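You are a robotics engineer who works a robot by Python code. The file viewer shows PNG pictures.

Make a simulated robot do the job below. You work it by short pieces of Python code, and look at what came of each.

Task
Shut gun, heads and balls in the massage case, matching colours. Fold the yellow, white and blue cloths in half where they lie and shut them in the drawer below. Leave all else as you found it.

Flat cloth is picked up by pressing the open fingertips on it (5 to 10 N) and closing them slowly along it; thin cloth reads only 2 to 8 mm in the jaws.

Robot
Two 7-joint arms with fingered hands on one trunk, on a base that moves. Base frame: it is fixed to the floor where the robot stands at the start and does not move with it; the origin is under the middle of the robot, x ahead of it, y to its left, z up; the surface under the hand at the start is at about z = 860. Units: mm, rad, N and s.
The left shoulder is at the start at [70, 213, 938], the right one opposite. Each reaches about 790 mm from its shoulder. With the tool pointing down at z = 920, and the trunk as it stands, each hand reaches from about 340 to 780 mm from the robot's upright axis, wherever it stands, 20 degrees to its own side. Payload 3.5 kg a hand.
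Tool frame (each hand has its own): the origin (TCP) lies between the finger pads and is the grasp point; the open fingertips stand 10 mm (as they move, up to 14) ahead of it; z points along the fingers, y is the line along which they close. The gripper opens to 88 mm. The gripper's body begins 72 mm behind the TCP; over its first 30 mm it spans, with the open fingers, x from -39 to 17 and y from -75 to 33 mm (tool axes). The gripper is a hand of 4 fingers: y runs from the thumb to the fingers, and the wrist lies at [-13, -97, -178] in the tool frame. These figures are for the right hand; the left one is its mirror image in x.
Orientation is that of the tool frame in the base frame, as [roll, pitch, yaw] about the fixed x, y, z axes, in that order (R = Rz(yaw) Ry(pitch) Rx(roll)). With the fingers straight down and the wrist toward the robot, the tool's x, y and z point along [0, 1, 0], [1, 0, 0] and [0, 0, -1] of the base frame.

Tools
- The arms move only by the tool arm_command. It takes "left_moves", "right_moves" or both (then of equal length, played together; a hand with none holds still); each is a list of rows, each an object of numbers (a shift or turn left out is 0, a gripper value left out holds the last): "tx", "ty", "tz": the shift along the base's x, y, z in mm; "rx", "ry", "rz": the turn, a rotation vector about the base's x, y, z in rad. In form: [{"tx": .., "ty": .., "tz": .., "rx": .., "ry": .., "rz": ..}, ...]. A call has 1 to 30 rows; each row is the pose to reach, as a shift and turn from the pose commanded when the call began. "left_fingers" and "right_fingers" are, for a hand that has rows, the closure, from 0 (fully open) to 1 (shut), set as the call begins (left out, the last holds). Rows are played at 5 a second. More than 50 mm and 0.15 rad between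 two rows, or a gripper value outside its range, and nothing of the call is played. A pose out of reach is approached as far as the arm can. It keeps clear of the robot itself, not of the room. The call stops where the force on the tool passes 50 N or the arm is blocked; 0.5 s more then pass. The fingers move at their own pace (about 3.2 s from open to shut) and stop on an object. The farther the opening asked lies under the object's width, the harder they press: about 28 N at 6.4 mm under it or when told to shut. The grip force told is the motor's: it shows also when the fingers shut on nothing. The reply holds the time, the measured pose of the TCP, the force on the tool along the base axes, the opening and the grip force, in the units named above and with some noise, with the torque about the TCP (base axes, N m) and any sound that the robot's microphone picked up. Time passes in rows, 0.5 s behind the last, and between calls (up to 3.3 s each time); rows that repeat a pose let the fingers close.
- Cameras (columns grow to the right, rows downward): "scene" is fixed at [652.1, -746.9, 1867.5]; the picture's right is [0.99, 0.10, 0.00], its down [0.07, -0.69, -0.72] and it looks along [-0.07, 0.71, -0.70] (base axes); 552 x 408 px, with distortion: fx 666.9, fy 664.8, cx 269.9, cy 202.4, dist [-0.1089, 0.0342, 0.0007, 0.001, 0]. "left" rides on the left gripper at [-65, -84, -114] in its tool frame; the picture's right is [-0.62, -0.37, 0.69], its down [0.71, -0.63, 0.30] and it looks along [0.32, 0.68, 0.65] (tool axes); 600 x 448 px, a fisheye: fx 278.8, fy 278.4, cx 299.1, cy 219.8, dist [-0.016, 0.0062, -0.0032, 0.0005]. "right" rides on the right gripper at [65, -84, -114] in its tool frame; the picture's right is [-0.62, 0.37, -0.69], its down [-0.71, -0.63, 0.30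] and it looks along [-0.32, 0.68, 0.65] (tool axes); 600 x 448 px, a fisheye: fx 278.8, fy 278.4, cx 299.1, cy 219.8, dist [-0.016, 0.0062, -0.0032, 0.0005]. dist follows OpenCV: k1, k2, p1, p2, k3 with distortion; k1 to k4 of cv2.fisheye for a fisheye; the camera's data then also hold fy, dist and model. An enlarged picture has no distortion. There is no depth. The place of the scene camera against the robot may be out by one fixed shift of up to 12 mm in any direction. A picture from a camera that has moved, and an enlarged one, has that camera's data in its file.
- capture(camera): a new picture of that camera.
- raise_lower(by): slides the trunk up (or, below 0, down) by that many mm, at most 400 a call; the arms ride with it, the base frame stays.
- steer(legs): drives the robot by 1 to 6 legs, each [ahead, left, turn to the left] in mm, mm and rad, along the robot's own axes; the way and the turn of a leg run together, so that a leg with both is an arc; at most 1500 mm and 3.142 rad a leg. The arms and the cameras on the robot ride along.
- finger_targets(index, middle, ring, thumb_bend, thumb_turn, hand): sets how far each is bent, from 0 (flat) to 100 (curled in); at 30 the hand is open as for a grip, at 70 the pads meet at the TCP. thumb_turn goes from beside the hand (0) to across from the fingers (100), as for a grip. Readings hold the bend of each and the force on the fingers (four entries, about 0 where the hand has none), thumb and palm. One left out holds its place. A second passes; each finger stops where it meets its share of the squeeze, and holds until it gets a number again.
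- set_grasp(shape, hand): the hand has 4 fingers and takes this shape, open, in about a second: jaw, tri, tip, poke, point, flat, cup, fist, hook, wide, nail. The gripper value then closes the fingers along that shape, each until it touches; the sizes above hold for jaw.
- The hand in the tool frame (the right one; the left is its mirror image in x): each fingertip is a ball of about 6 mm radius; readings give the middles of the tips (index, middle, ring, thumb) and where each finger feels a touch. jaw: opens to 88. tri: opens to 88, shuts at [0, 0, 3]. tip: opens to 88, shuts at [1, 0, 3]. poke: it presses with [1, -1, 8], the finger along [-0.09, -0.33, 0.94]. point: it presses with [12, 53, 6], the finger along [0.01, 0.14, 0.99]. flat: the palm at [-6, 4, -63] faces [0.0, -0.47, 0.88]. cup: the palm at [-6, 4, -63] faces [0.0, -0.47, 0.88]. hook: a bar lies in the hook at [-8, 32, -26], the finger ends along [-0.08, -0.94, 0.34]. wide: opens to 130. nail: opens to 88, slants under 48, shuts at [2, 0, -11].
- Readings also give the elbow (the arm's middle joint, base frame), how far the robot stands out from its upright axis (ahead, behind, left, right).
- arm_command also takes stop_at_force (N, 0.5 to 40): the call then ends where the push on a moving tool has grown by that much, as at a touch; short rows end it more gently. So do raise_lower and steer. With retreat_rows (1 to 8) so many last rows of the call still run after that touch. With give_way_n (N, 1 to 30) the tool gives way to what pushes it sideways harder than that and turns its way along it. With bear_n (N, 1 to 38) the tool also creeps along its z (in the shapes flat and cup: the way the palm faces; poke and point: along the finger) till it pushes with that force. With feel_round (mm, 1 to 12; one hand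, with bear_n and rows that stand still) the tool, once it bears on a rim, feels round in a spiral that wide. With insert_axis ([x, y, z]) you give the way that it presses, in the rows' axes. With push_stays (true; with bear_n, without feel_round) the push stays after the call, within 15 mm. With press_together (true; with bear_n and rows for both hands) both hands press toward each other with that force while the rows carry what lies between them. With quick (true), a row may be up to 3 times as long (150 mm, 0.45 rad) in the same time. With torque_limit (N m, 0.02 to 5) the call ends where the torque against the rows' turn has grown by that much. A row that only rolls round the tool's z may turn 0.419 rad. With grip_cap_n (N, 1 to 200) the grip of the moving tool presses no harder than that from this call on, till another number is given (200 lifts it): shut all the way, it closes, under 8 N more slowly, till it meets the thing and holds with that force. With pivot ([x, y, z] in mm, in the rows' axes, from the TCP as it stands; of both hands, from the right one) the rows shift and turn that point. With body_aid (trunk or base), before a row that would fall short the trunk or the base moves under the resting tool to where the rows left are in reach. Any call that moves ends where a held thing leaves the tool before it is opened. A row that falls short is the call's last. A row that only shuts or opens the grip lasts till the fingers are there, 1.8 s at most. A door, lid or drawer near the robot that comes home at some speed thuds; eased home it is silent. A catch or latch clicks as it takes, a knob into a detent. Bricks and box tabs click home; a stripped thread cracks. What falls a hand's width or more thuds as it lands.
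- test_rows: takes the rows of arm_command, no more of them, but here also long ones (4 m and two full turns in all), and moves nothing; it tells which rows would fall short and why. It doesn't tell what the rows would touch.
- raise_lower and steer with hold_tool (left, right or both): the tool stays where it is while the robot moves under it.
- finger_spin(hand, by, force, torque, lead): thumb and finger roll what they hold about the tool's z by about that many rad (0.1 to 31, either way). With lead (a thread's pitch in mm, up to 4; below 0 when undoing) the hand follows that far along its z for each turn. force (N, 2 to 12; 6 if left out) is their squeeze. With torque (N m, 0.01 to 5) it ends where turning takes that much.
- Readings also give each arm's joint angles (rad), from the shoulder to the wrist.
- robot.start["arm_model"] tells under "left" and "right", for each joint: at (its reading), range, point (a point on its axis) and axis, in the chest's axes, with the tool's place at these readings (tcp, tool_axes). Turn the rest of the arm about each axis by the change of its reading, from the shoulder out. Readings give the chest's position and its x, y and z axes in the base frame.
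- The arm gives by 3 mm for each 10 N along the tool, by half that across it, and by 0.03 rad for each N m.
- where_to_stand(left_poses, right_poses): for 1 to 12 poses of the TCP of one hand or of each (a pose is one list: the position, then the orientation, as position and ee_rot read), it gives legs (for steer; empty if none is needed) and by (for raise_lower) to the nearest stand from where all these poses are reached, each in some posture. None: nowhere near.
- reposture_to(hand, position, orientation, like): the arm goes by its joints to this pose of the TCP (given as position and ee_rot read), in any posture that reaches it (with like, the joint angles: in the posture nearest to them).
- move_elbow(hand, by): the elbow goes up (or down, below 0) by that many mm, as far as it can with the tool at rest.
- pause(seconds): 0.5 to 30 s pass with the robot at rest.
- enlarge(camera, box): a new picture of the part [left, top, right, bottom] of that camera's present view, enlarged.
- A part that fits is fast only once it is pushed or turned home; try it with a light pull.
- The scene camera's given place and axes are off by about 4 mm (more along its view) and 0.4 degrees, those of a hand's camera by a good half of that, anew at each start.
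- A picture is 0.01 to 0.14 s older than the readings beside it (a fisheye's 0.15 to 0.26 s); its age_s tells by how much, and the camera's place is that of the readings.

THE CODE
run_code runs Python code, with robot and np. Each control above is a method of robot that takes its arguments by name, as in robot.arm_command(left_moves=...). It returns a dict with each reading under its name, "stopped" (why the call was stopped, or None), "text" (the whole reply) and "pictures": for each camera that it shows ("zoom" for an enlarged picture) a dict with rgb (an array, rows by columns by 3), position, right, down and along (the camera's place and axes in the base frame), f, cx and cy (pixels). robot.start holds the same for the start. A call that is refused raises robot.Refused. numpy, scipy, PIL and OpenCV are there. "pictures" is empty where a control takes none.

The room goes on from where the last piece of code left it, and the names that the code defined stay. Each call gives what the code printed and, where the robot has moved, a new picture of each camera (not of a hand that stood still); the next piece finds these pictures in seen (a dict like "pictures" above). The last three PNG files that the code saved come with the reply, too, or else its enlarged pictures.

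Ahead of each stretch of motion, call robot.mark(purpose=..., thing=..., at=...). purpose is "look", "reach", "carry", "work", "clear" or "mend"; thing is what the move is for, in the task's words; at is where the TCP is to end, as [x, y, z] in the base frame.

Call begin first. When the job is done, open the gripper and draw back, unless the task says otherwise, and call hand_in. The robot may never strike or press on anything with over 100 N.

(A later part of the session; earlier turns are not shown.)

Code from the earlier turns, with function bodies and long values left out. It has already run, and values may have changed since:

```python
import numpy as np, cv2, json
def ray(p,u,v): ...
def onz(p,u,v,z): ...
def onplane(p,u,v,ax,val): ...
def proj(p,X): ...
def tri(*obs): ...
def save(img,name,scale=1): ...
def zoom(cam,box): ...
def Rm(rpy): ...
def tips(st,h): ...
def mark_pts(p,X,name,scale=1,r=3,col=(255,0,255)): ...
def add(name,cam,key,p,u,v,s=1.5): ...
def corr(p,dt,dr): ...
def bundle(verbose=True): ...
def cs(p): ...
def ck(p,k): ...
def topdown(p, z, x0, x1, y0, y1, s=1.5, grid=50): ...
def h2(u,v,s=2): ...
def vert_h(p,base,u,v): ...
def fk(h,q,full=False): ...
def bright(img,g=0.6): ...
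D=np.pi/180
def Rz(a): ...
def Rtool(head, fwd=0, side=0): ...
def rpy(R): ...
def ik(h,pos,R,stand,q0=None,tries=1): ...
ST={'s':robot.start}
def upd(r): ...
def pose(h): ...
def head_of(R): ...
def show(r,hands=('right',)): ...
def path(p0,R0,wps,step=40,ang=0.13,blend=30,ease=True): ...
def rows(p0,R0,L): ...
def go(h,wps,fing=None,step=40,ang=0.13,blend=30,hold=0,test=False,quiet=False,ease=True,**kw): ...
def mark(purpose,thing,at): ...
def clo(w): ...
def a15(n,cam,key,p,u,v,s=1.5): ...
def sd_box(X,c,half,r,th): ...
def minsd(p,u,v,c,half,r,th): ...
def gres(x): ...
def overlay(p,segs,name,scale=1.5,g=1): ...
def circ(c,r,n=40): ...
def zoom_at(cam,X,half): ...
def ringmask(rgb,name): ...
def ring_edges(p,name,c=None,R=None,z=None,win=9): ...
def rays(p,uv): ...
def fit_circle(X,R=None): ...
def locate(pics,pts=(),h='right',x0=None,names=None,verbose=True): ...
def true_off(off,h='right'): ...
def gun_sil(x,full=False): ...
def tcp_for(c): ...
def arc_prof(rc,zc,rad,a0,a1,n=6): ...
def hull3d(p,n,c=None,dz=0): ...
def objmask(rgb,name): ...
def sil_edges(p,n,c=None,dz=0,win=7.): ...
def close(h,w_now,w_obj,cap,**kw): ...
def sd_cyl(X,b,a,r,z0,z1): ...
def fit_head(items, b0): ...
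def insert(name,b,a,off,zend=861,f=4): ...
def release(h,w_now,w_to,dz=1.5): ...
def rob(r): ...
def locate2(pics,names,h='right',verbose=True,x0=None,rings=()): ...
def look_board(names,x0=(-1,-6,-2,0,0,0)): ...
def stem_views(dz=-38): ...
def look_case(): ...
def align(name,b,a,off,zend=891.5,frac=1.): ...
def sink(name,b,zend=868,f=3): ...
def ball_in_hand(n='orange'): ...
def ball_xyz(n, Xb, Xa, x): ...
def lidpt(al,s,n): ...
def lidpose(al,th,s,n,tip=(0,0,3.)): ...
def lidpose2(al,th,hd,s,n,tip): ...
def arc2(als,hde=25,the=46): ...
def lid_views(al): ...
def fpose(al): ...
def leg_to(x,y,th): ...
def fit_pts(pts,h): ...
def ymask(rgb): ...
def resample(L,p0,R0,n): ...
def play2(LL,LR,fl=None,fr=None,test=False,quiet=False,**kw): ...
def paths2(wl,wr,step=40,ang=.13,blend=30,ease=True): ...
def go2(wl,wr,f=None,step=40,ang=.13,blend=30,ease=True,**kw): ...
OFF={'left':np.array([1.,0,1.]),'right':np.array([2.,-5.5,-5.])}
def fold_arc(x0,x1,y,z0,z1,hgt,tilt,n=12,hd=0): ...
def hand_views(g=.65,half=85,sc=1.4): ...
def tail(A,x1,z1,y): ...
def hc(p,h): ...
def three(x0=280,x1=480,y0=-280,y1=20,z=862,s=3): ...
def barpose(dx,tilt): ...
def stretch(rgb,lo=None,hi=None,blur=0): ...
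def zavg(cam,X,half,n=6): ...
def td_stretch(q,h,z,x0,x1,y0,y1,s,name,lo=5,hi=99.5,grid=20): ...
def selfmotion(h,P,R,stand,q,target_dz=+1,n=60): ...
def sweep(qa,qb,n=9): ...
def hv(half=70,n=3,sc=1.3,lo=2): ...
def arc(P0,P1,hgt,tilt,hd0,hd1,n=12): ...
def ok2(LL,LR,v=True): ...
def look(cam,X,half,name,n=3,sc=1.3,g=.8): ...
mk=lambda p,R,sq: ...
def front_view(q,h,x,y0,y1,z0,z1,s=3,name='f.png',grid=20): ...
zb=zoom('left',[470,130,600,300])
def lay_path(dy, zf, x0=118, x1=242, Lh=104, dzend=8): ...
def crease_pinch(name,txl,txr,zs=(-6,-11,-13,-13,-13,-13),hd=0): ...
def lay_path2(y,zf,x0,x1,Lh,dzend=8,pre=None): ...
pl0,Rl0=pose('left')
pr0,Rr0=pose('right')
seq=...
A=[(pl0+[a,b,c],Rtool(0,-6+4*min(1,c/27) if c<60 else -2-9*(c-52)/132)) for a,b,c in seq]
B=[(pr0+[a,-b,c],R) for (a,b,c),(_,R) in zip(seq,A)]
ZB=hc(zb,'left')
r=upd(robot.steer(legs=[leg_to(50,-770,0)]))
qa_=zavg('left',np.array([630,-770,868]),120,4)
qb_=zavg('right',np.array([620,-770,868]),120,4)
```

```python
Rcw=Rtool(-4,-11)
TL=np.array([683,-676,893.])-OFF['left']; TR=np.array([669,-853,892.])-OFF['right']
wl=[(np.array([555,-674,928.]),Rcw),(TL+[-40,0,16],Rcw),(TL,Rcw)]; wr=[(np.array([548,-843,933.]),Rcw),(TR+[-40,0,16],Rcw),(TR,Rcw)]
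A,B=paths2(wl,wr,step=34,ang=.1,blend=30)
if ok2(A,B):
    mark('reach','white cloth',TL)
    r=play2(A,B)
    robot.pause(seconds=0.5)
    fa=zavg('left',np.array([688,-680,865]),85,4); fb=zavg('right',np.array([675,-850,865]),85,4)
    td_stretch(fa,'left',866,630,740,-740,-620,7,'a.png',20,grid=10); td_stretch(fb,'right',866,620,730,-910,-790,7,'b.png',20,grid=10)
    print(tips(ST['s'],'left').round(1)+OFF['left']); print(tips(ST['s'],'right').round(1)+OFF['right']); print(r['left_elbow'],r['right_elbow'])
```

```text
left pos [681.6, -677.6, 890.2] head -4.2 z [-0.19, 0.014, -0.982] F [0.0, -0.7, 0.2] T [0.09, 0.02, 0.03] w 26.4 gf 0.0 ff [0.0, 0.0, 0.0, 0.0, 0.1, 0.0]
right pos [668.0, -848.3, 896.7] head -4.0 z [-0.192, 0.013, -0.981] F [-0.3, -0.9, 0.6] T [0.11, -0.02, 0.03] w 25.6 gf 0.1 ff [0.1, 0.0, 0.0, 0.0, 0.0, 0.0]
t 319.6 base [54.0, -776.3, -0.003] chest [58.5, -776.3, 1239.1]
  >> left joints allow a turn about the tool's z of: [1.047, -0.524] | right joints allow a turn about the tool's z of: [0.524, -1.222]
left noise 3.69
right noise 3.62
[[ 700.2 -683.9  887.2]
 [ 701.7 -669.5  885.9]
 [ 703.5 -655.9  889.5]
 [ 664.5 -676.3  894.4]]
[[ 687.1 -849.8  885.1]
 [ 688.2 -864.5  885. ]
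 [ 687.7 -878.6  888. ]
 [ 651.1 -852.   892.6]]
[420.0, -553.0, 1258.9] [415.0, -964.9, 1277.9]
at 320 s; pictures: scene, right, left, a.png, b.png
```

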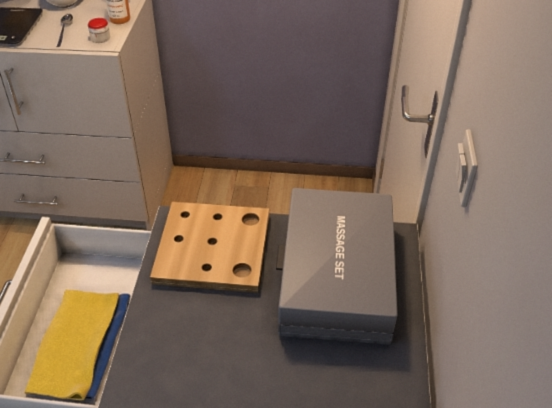

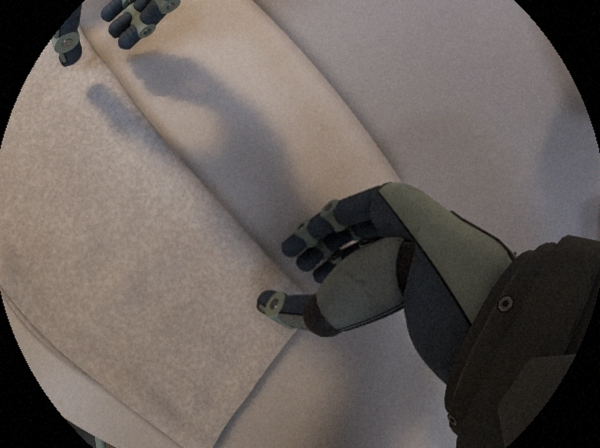

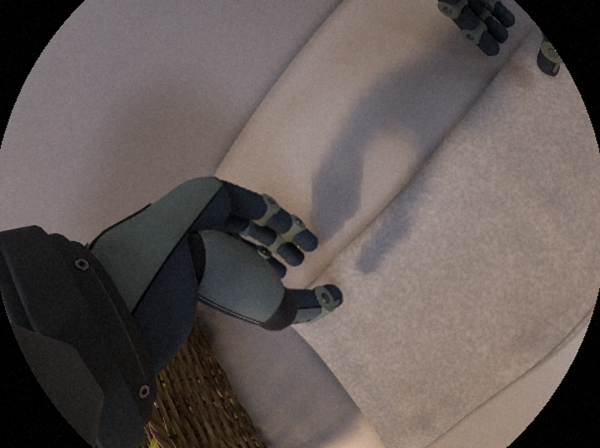

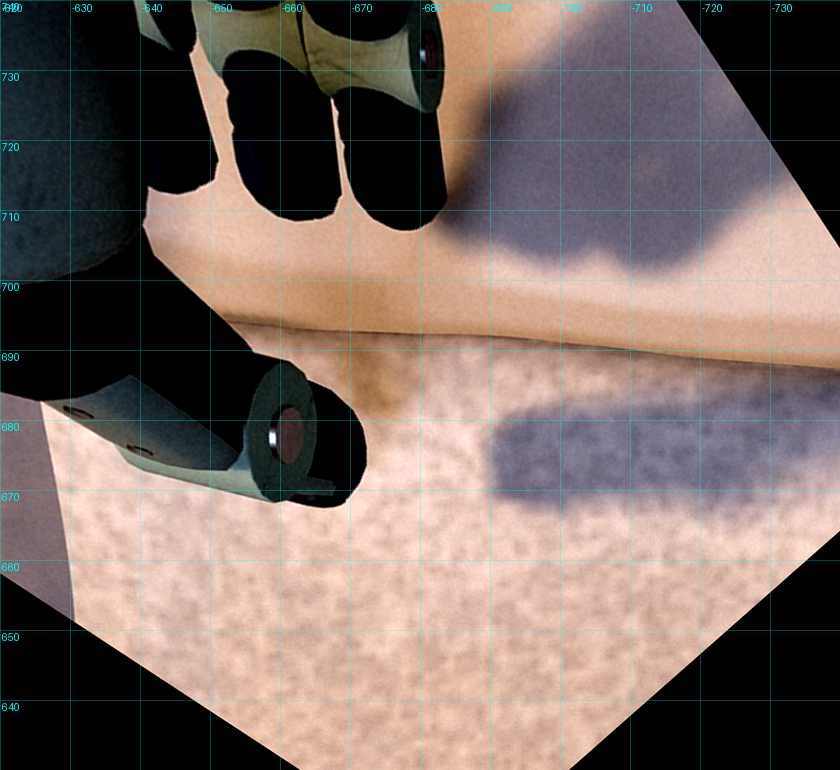

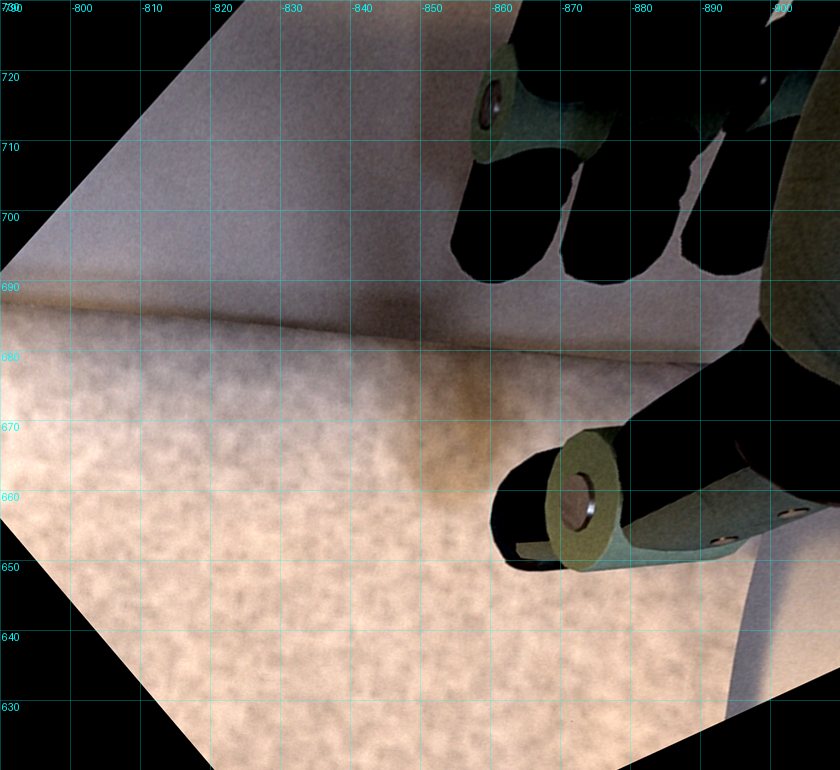

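```python
r=crease_pinch('white cloth',1.2,2.2,zs=(-6,-11,-12,-12,-12,-12),hd=-4)
if r:
    pl0,Rl0=pose('left'); pr0,Rr0=pose('right')
    mkw=lambda p,R,sq:[(p+Rz(-4*D)@[a,0,b],R) for a,b in sq]
    seq=[(-2,6),(-8,17),(-20,33),(-36,52)]
    if ok2(mkw(pl0,Rl0,seq),mkw(pr0,Rr0,seq)):
        mark('carry','white cloth',[235,38,770])
        r=play2(mkw(pl0,Rl0,seq),mkw(pr0,Rr0,seq))
    o=hv(140,2)
```

```text
left pos [681.9, -677.6, 868.7] head -4.1 z [-0.183, 0.013, -0.983] F [1.1, 0.2, 5.6] T [0.05, -0.08, 0.06] w 26.4 gf 0.0 ff [4.5, 0.5, 0.0, 0.0, 0.1, 0.1]
right pos [668.9, -848.2, 874.2] head -4.1 z [-0.187, 0.015, -0.982] F [0.5, -0.8, 4.8] T [0.11, -0.08, 0.02] w 25.6 gf 0.1 ff [3.9, 0.0, 0.0, 0.1, 0.0, 0.0]
t 321.8 base [54.0, -776.3, -0.003] chest [57.5, -776.0, 1239.4]
  >> left joints allow a turn about the tool's z of: [1.047, -0.524] | right joints allow a turn about the tool's z of: [0.524, -1.222]
[[ 700.6 -683.9  865.8]
 [ 702.  -669.5  864.5]
 [ 703.8 -655.9  868.1]
 [ 664.8 -676.3  872.7]]
[[ 688.  -849.7  862.7]
 [ 689.1 -864.4  862.6]
 [ 688.5 -878.5  865.6]
 [ 650.7 -852.7  870. ]]
left pos [669.5, -678.1, 867.4] head -4.2 z [-0.188, 0.012, -0.982] F [0.9, -1.5, 4.5] T [0.09, 0.05, 0.03] w 0.0 gf 3.2 ff [0.1, 0.0, 0.0, 0.1, 0.0, 0.0]
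right pos [657.3, -847.9, 874.0] head -4.0 z [-0.189, 0.015, -0.982] F [-0.3, 0.0, 6.5] T [0.13, 0.02, 0.01] w 0.0 gf 27.7 ff [0.0, 0.0, 0.0, 0.0, 0.0, 0.0]
t 323.5 base [54.0, -776.4, -0.003] chest [57.1, -776.3, 1239.3]
  >> left joints allow a turn about the tool's z of: [1.047, -0.698] | right joints allow a turn about the tool's z of: [0.524, -1.396]
left pos [632.9, -674.4, 917.2] head -4.1 z [-0.191, 0.014, -0.982] F [0.0, -1.4, 0.1] T [0.05, 0.02, 0.04] w 0.0 gf 28.3 ff [0.1, 0.0, 0.0, 0.0, 0.0, 0.1]
right pos [619.7, -845.2, 924.1] head -3.9 z [-0.191, 0.013, -0.982] F [-0.1, 0.3, 0.5] T [0.12, -0.01, 0.02] w 0.0 gf 28.1 ff [0.0, 0.1, 0.0, 0.0, 0.1, 0.0]
t 325.6 base [54.0, -776.3, -0.003] chest [58.1, -776.1, 1239.0]
  >> left joints allow a turn about the tool's z of: [1.571, -0.873] | right joints allow a turn about the tool's z of: [0.873, -1.92]
left noise 3.74
right noise 5.09
at 326 s; pictures: scene, right, left, a.png, b.png
```

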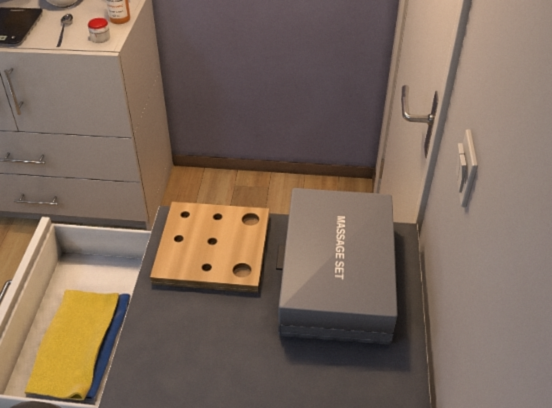

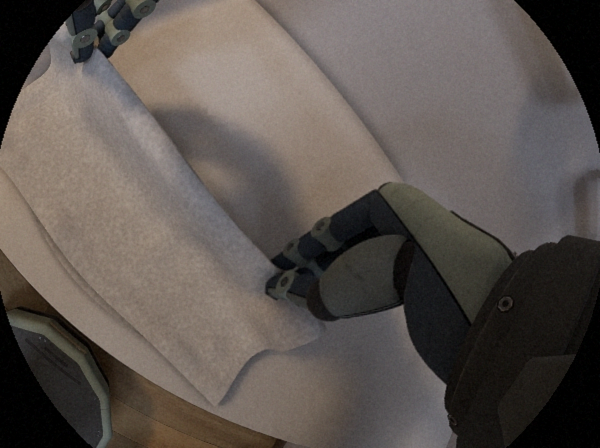

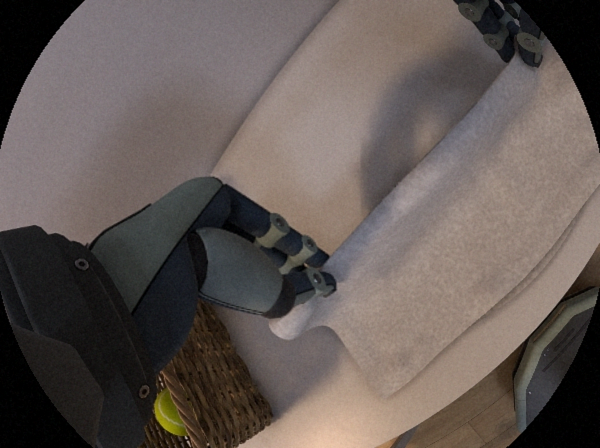

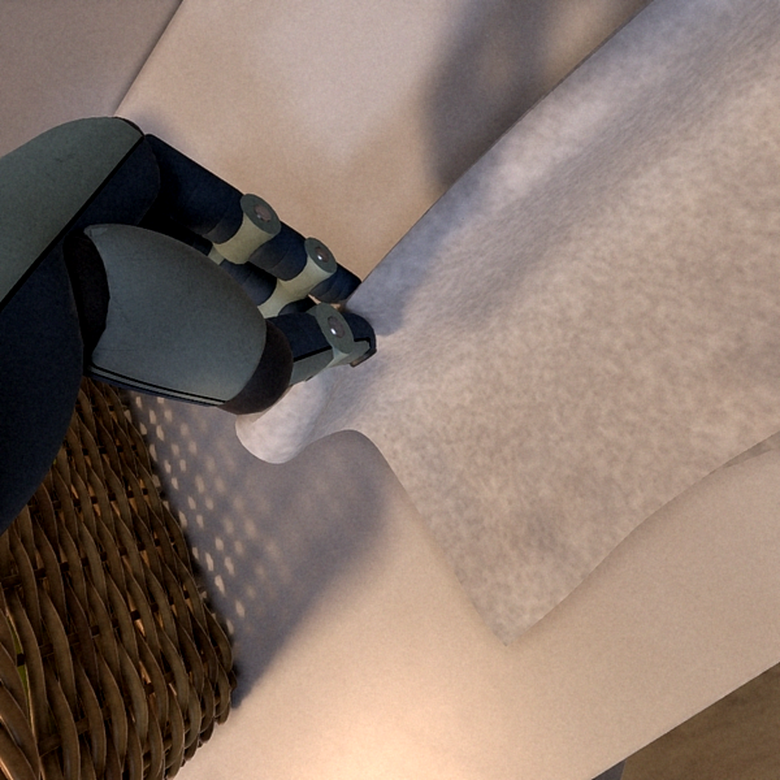

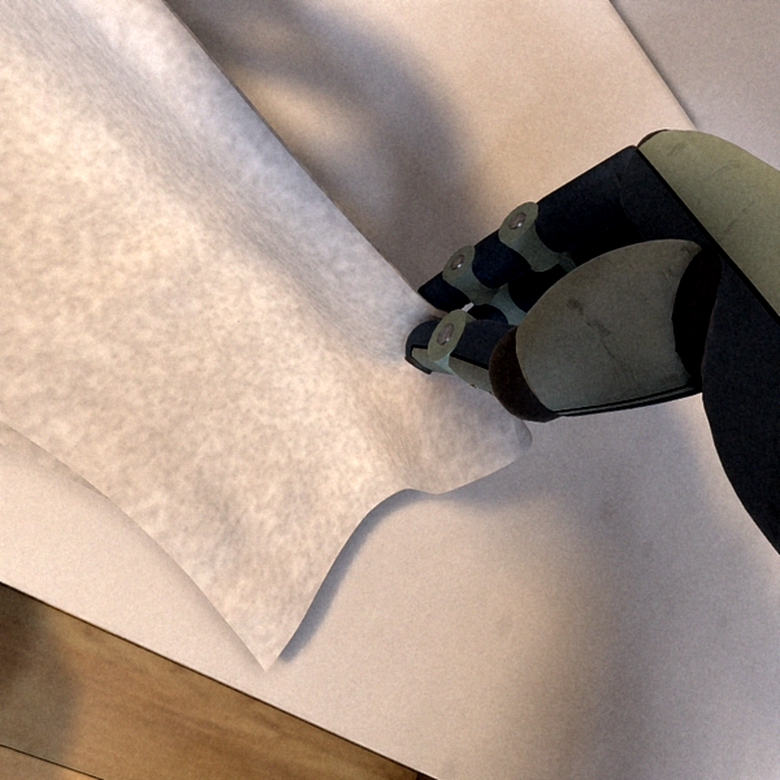

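```python
plc,_=pose('left'); prc,_=pose('right')
Rc=Rtool(0,-11)
sep=float(np.linalg.norm((prc-plc)[:2])); print(sep)
wl=[(pl0+Rz(-4*D)@[-66,0,93],Rcw),(pl0+Rz(-4*D)@[-94,0,150],Rtool(-3,-11)),(np.array([520,-672,1030.]),Rc)]
A=path(plc,Rcw,wl,step=24,blend=25); n=len(A); dR0=prc-plc; dR1=np.array([0.5,-sep,6.0])
B=[(p+dR0+(dR1-dR0)*max(0,(i+1)/n-.5)*2,R) for i,(p,R) in enumerate(A)]
if ok2(A,B):
    mark('carry','white cloth',[140,38,1030])
    r=play2(A,B)
    if not r['stopped']:
        r=upd(robot.steer(legs=[leg_to(-322,-66,0)])); show(r,('left','right'))
        robot.pause(seconds=0.5)
        zz=cs(zoom('scene',[0,190,170,380])); save(bright(zz['rgb'],.7),'s.png',2.0)
```

```text
171.30931089698547
left pos [520.5, -671.9, 1030.3] head -0.1 z [-0.191, 0.006, -0.981] F [-0.2, -0.8, -0.1] T [0.06, -0.02, 0.04] w 0.0 gf 28.2 ff [0.0, 0.1, 0.0, 0.1, 0.0, 0.0]
right pos [520.8, -842.9, 1035.8] head -0.2 z [-0.19, 0.002, -0.982] F [-0.3, -0.6, 0.5] T [0.13, -0.03, 0.02] w 0.0 gf 28.1 ff [0.1, 0.1, 0.0, 0.1, 0.1, 0.0]
t 327.9 base [54.0, -776.3, -0.003] chest [57.5, -776.5, 1239.7]
  >> left joints allow a turn about the tool's z of: [3.84, -1.047] | right joints allow a turn about the tool's z of: [0.873, -4.189]
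left pos [154.7, 38.4, 1029.4] head 0.0 z [-0.192, 0.005, -0.981] F [-0.2, -1.0, 0.0] T [0.08, -0.02, 0.05] w 0.0 gf 28.1 ff [0.0, 0.1, 0.0, 0.0, 0.1, 0.0]
right pos [154.7, -132.7, 1035.5] head -0.2 z [-0.192, 0.004, -0.981] F [-0.3, -0.5, 0.4] T [0.11, -0.02, 0.01] w 0.0 gf 28.3 ff [0.0, 0.0, 0.1, 0.1, 0.0, 0.1]
t 332.6 base [-312.6, -61.8, -0.003] chest [-308.2, -66.8, 1239.7]
at 334 s; pictures: scene, right, left, s.png
```

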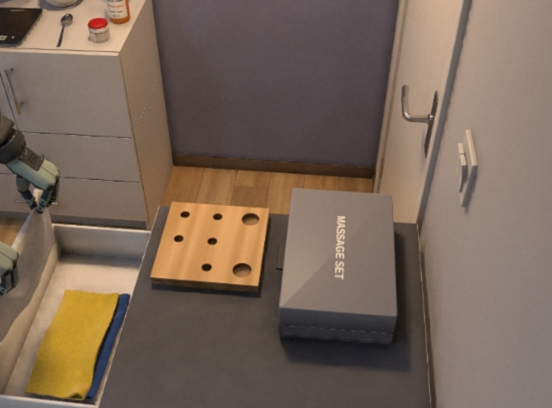

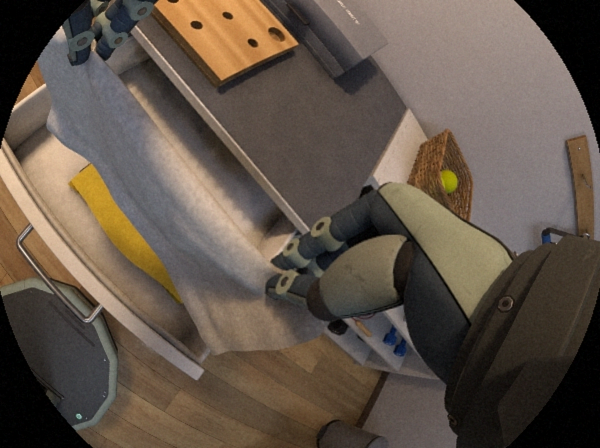

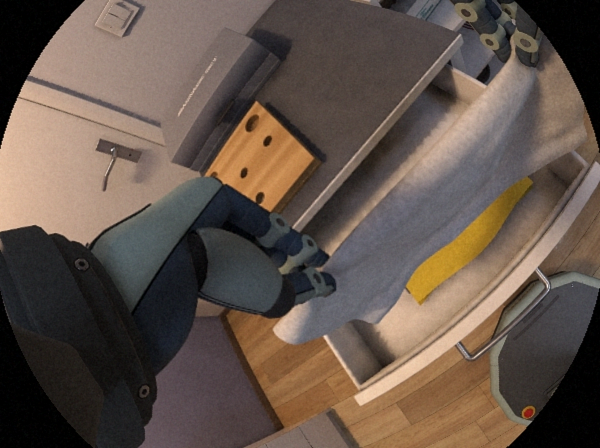

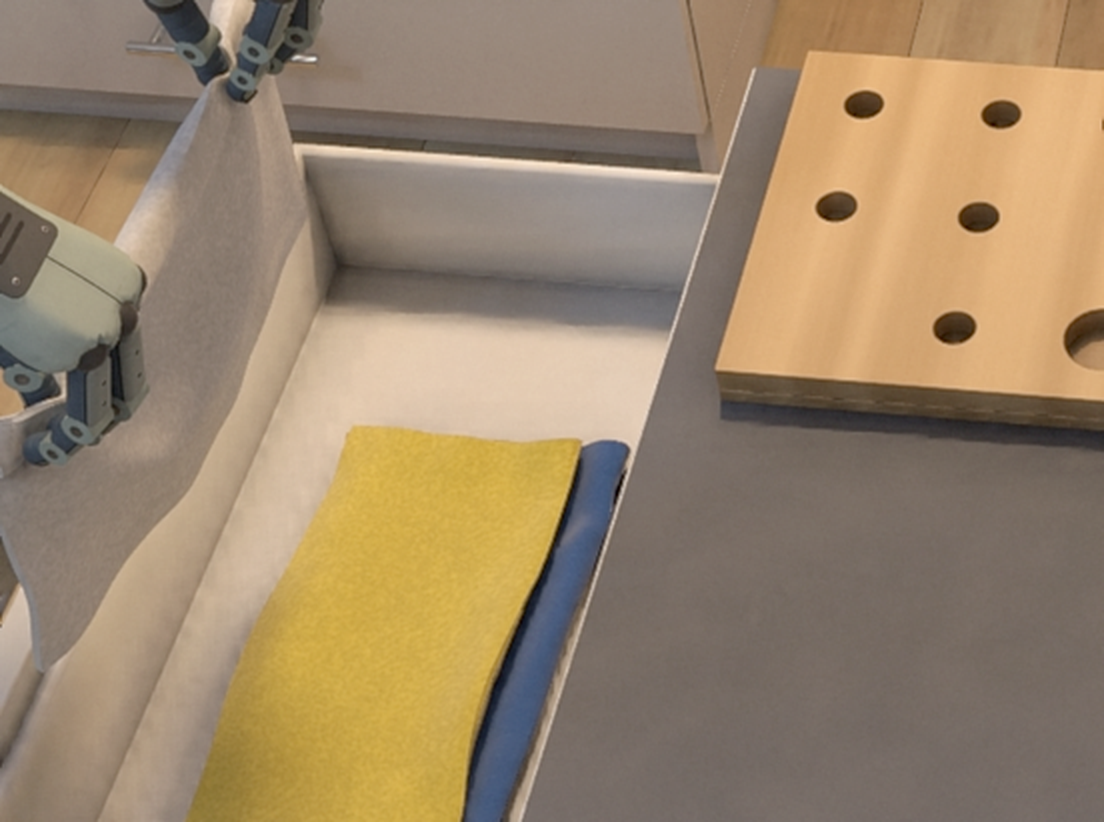

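```python
print([onz(zz,*h2(42,668,2.0),z).round().tolist() for z in (890,905,920)],[onz(zz,*h2(225,425,2.0),z).round().tolist() for z in (890,905,920)])
A,B,A2,B2=lay_path2(38,767,138,234,97)
if ok2(A+A2,B+B2):
    mark('carry','white cloth',A2[-1][0])
    r=play2(A+A2[:5],B+B2[:5])
    zz=cs(zoom('scene',[0,250,170,400])); save(bright(zz['rgb'],.8),'s.png',2.0)
    print(r['left_elbow'],r['right_elbow'])
```

```text
[[115.0, -165.0, 890.0], [123.0, -174.0, 905.0], [132.0, -183.0, 920.0]] [[145.0, -38.0, 890.0], [153.0, -49.0, 905.0], [161.0, -60.0, 920.0]]
left pos [187.2, 39.0, 834.3] head -0.2 z [-0.164, -0.001, -0.986] F [-0.1, -0.9, 0.1] T [0.03, 0.02, 0.03] w 0.0 gf 27.8 ff [0.0, 0.1, 0.1, 0.0, 0.1, 0.0]
right pos [187.1, -131.9, 841.3] head 0.1 z [-0.165, -0.0, -0.986] F [-0.1, -0.4, 0.5] T [0.13, 0.0, 0.03] w 0.0 gf 28.2 ff [0.0, 0.1, 0.0, 0.1, 0.0, 0.0]
t 336.4 base [-312.6, -61.7, -0.003] chest [-307.4, -65.7, 1239.1]
  >> left joints allow a turn about the tool's z of: [2.269, -0.873] | right joints allow a turn about the tool's z of: [1.047, -2.269]
[49.1, 195.1, 1264.0] [50.1, -270.0, 1282.0]
at 337 s; pictures: scene, right, left, s.png
```

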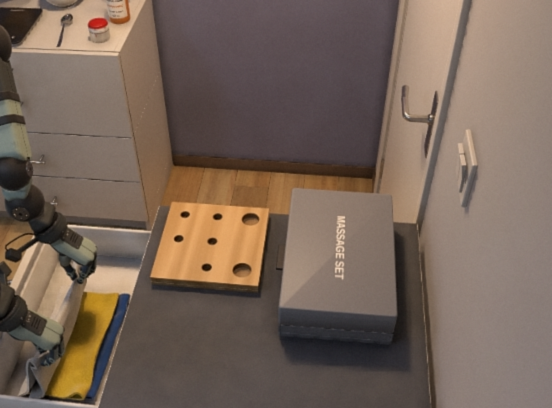

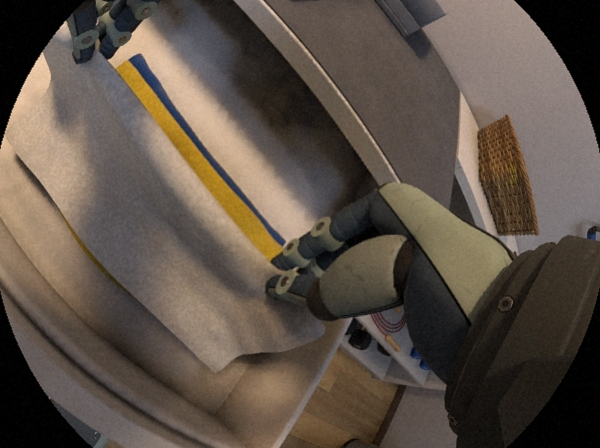

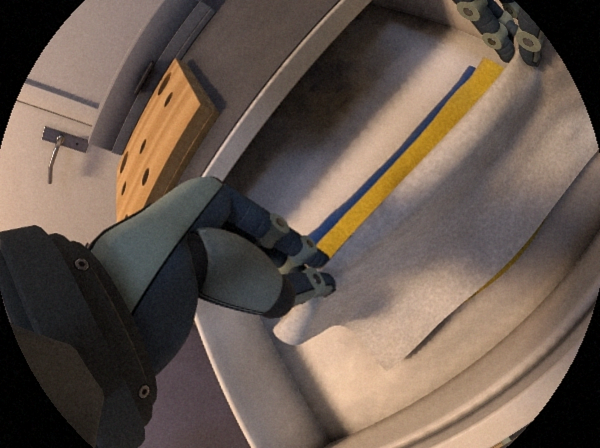

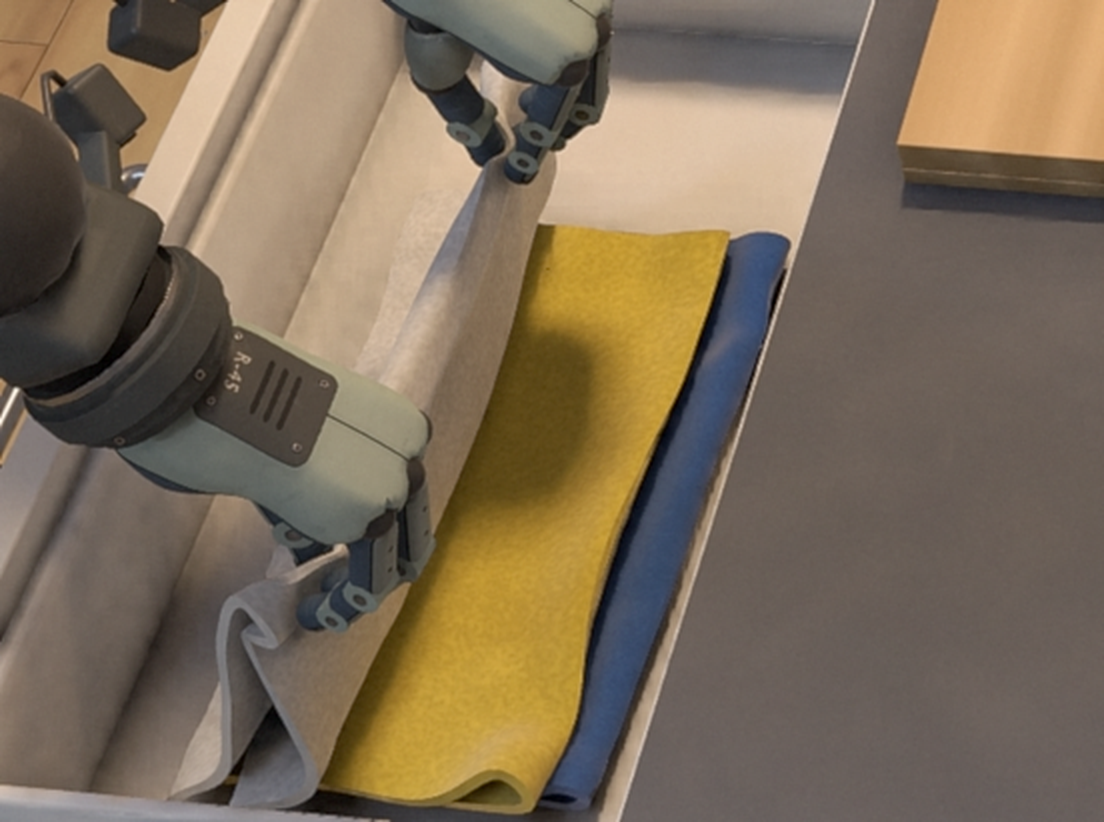

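```python
r=play2(A2[5:],B2[5:])
zz=cs(zoom('scene',[0,250,170,400])); save(bright(zz['rgb'],.8),'s.png',2.0)
```

```text
left pos [232.8, 37.6, 775.4] head 0.1 z [-0.108, 0.005, -0.994] F [-0.5, -1.1, 0.4] T [0.05, -0.03, 0.04] w 0.0 gf 28.7 ff [0.0, 0.0, 0.1, 0.0, 0.1, 0.1]
right pos [233.5, -133.0, 780.5] head -0.1 z [-0.102, -0.002, -0.995] F [-0.3, -0.1, 0.6] T [0.09, -0.01, 0.02] w 0.0 gf 27.6 ff [0.1, 0.0, 0.0, 0.1, 0.0, 0.1]
t 338.0 base [-312.6, -61.7, -0.003] chest [-307.6, -65.9, 1239.1]
  >> left joints allow a turn about the tool's z of: [1.571, -0.873] | right joints allow a turn about the tool's z of: [0.873, -1.571]
at 338 s; pictures: scene, right, left, s.png
```

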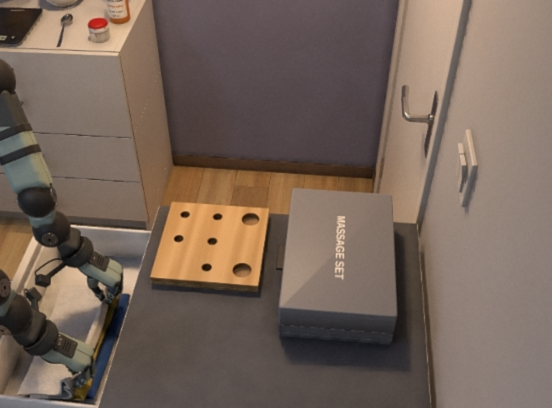

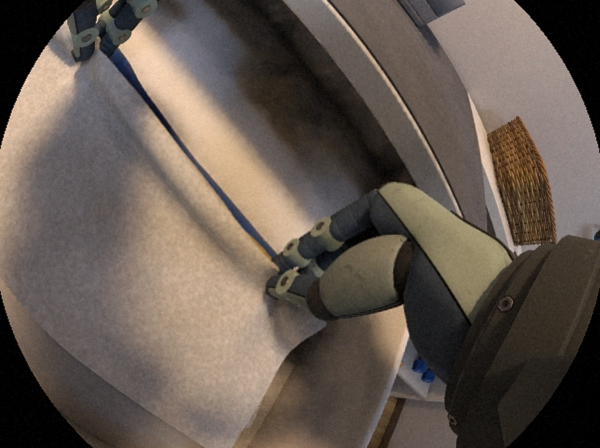

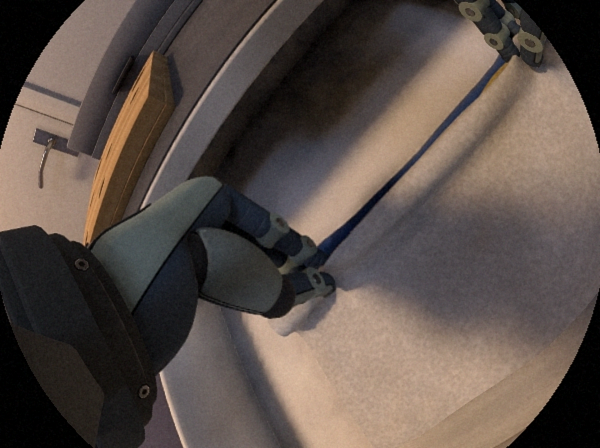

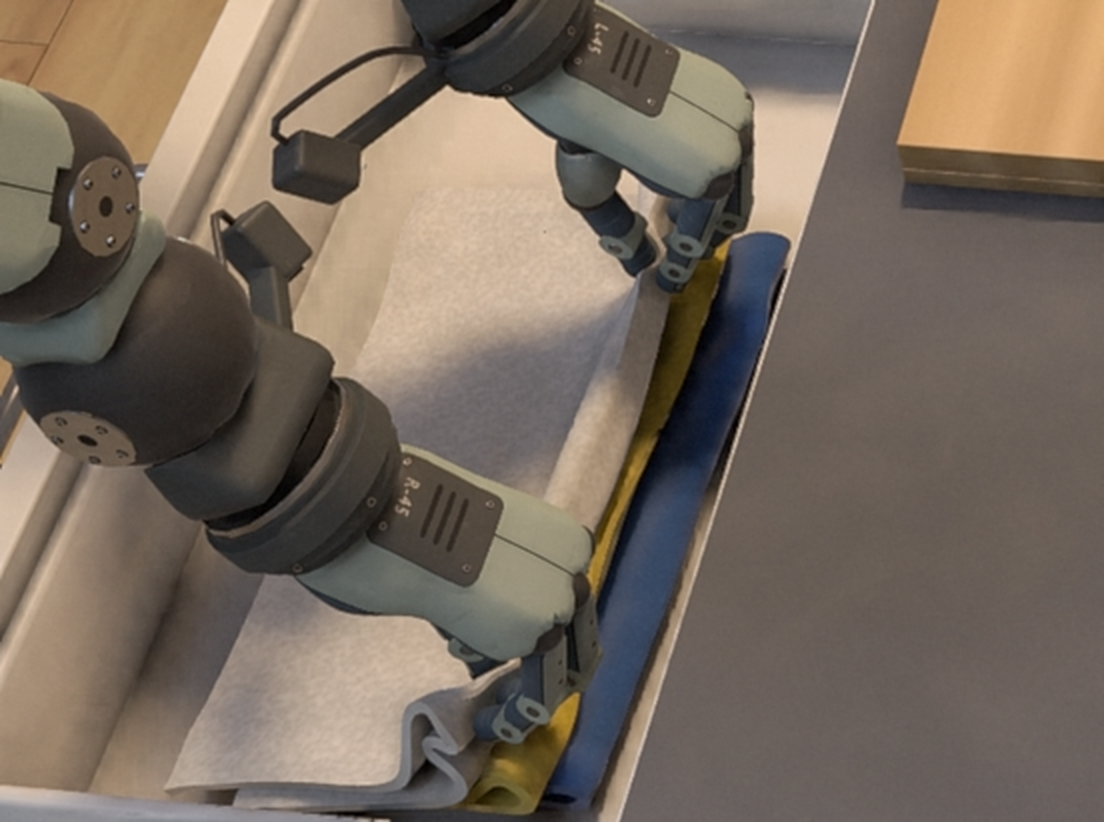

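```python
pl0,Rl0=pose('left'); pr0,Rr0=pose('right')
A=[(pl0+[a*.8,0,c],Rtool(0,t)) for a,c,t in [(4,0,-4),(9,-1,-1),(14,-2,1)]]; B=[(pr0+[a,0,c],Rtool(0,t)) for a,c,t in [(4,0,-4),(9,-1,-1),(14,-2,1)]]
mark('carry','white cloth',A[-1][0])
r=play2(A,B)
zz=cs(zoom('scene',[0,250,170,400])); save(bright(zz['rgb'],.8),'s.png',2.0)
```

```text
left pos [244.7, 38.1, 773.9] head 0.1 z [0.023, -0.003, -1.0] F [-0.6, -1.4, 0.1] T [0.06, 0.0, 0.06] w 0.0 gf 28.2 ff [0.0, 0.1, 0.0, 0.0, 0.0, 0.0]
right pos [247.5, -132.7, 778.3] head -0.2 z [0.014, 0.002, -1.0] F [-0.1, 0.6, 0.6] T [0.02, 0.07, 0.0] w 0.0 gf 27.9 ff [0.0, 0.0, 0.0, 0.0, 0.1, 0.0]
t 339.1 base [-312.6, -61.7, -0.003] chest [-307.6, -65.7, 1237.1]
  >> left joints allow a turn about the tool's z of: [1.745, -1.047] | right joints allow a turn about the tool's z of: [0.873, -1.571]
at 339 s; pictures: scene, right, left, s.png
```

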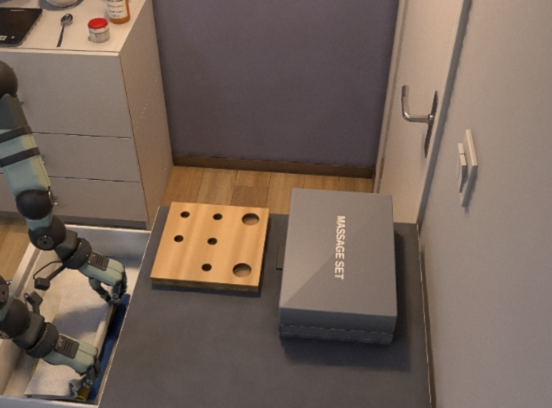

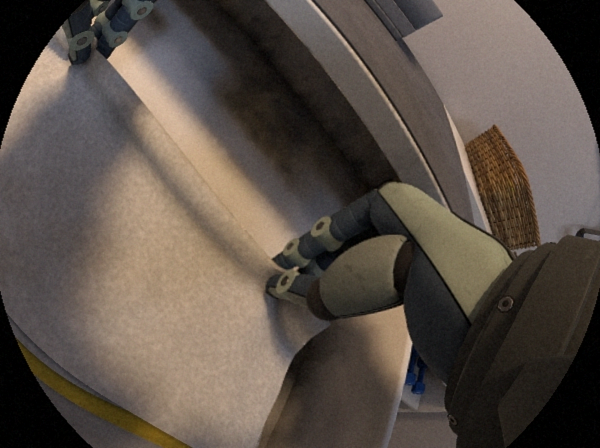

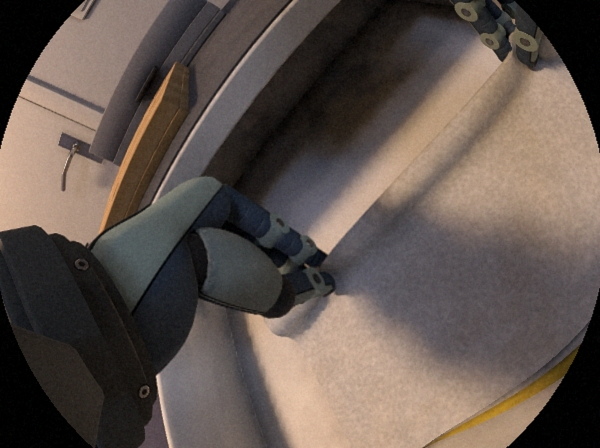

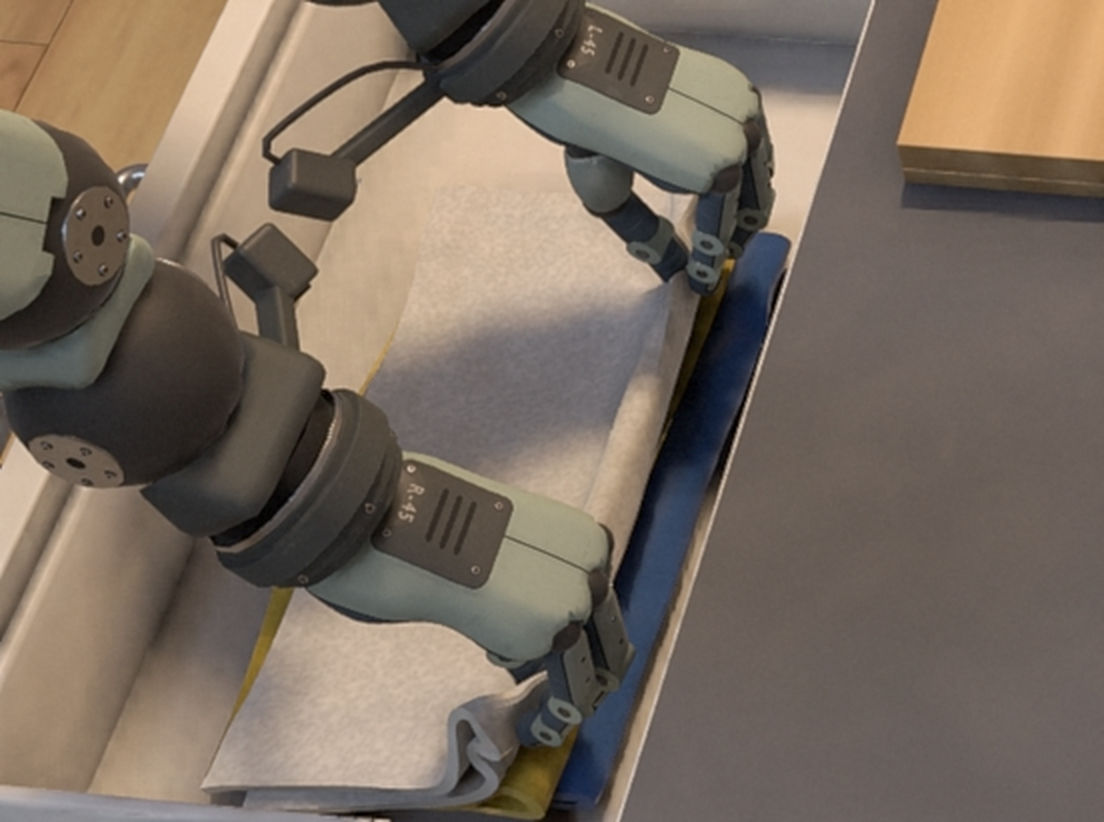

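```python
pl0,Rl0=pose('left'); pr0,Rr0=pose('right')
seq=[(2,1),(4,1.5),(6,3),(7,7),(7,15),(4,30),(-4,55),(-16,82),(-32,106),(-48,124),(-58,132)]
A=[(pl0+[a,0,c],Rtool(0,1)) for a,c in seq]; B=[(pr0+[a-2*min(1,c/3),-0.1*c,c],Rtool(0,1)) for a,c in seq]
if ok2(A,B):
    mark('clear','white cloth',A[-1][0])
    r=play2(A,B,clo(26),clo(26))
    robot.pause(seconds=0.5)
    zz=cs(zoom('scene',[0,250,170,400])); save(bright(zz['rgb'],.8),'s.png',2.0)
    qa_=zavg('left',np.array([190,-45,745]),135,4); qb_=zavg('right',np.array([190,-45,745]),135,4)
    td_stretch(qa_,'left',750,80,310,-200,110,3.2,'a.png',3); td_stretch(qb_,'right',750,80,310,-200,110,3.2,'b.png',3)
```

```text
left pos [187.1, 37.8, 905.5] head 0.2 z [0.023, -0.003, -1.0] F [0.1, -0.6, 0.0] T [0.06, 0.02, 0.04] w 26.8 gf 0.0 ff [0.0, 0.0, 0.0, 0.0, 0.0, 0.0]
right pos [187.9, -146.9, 910.8] head 0.5 z [0.025, -0.005, -1.0] F [0.1, -0.4, 0.2] T [0.06, 0.02, 0.03] w 26.4 gf 0.0 ff [0.0, 0.0, 0.0, 0.0, 0.0, 0.0]
t 341.9 base [-312.6, -61.7, -0.003] chest [-308.2, -65.8, 1240.5]
  >> left joints allow a turn about the tool's z of: [3.84, -1.047] | right joints allow a turn about the tool's z of: [1.222, -4.189]
left noise 5.1
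right noise 3.63
at 342 s; pictures: scene, right, left, s.png, a.png, b.png
```

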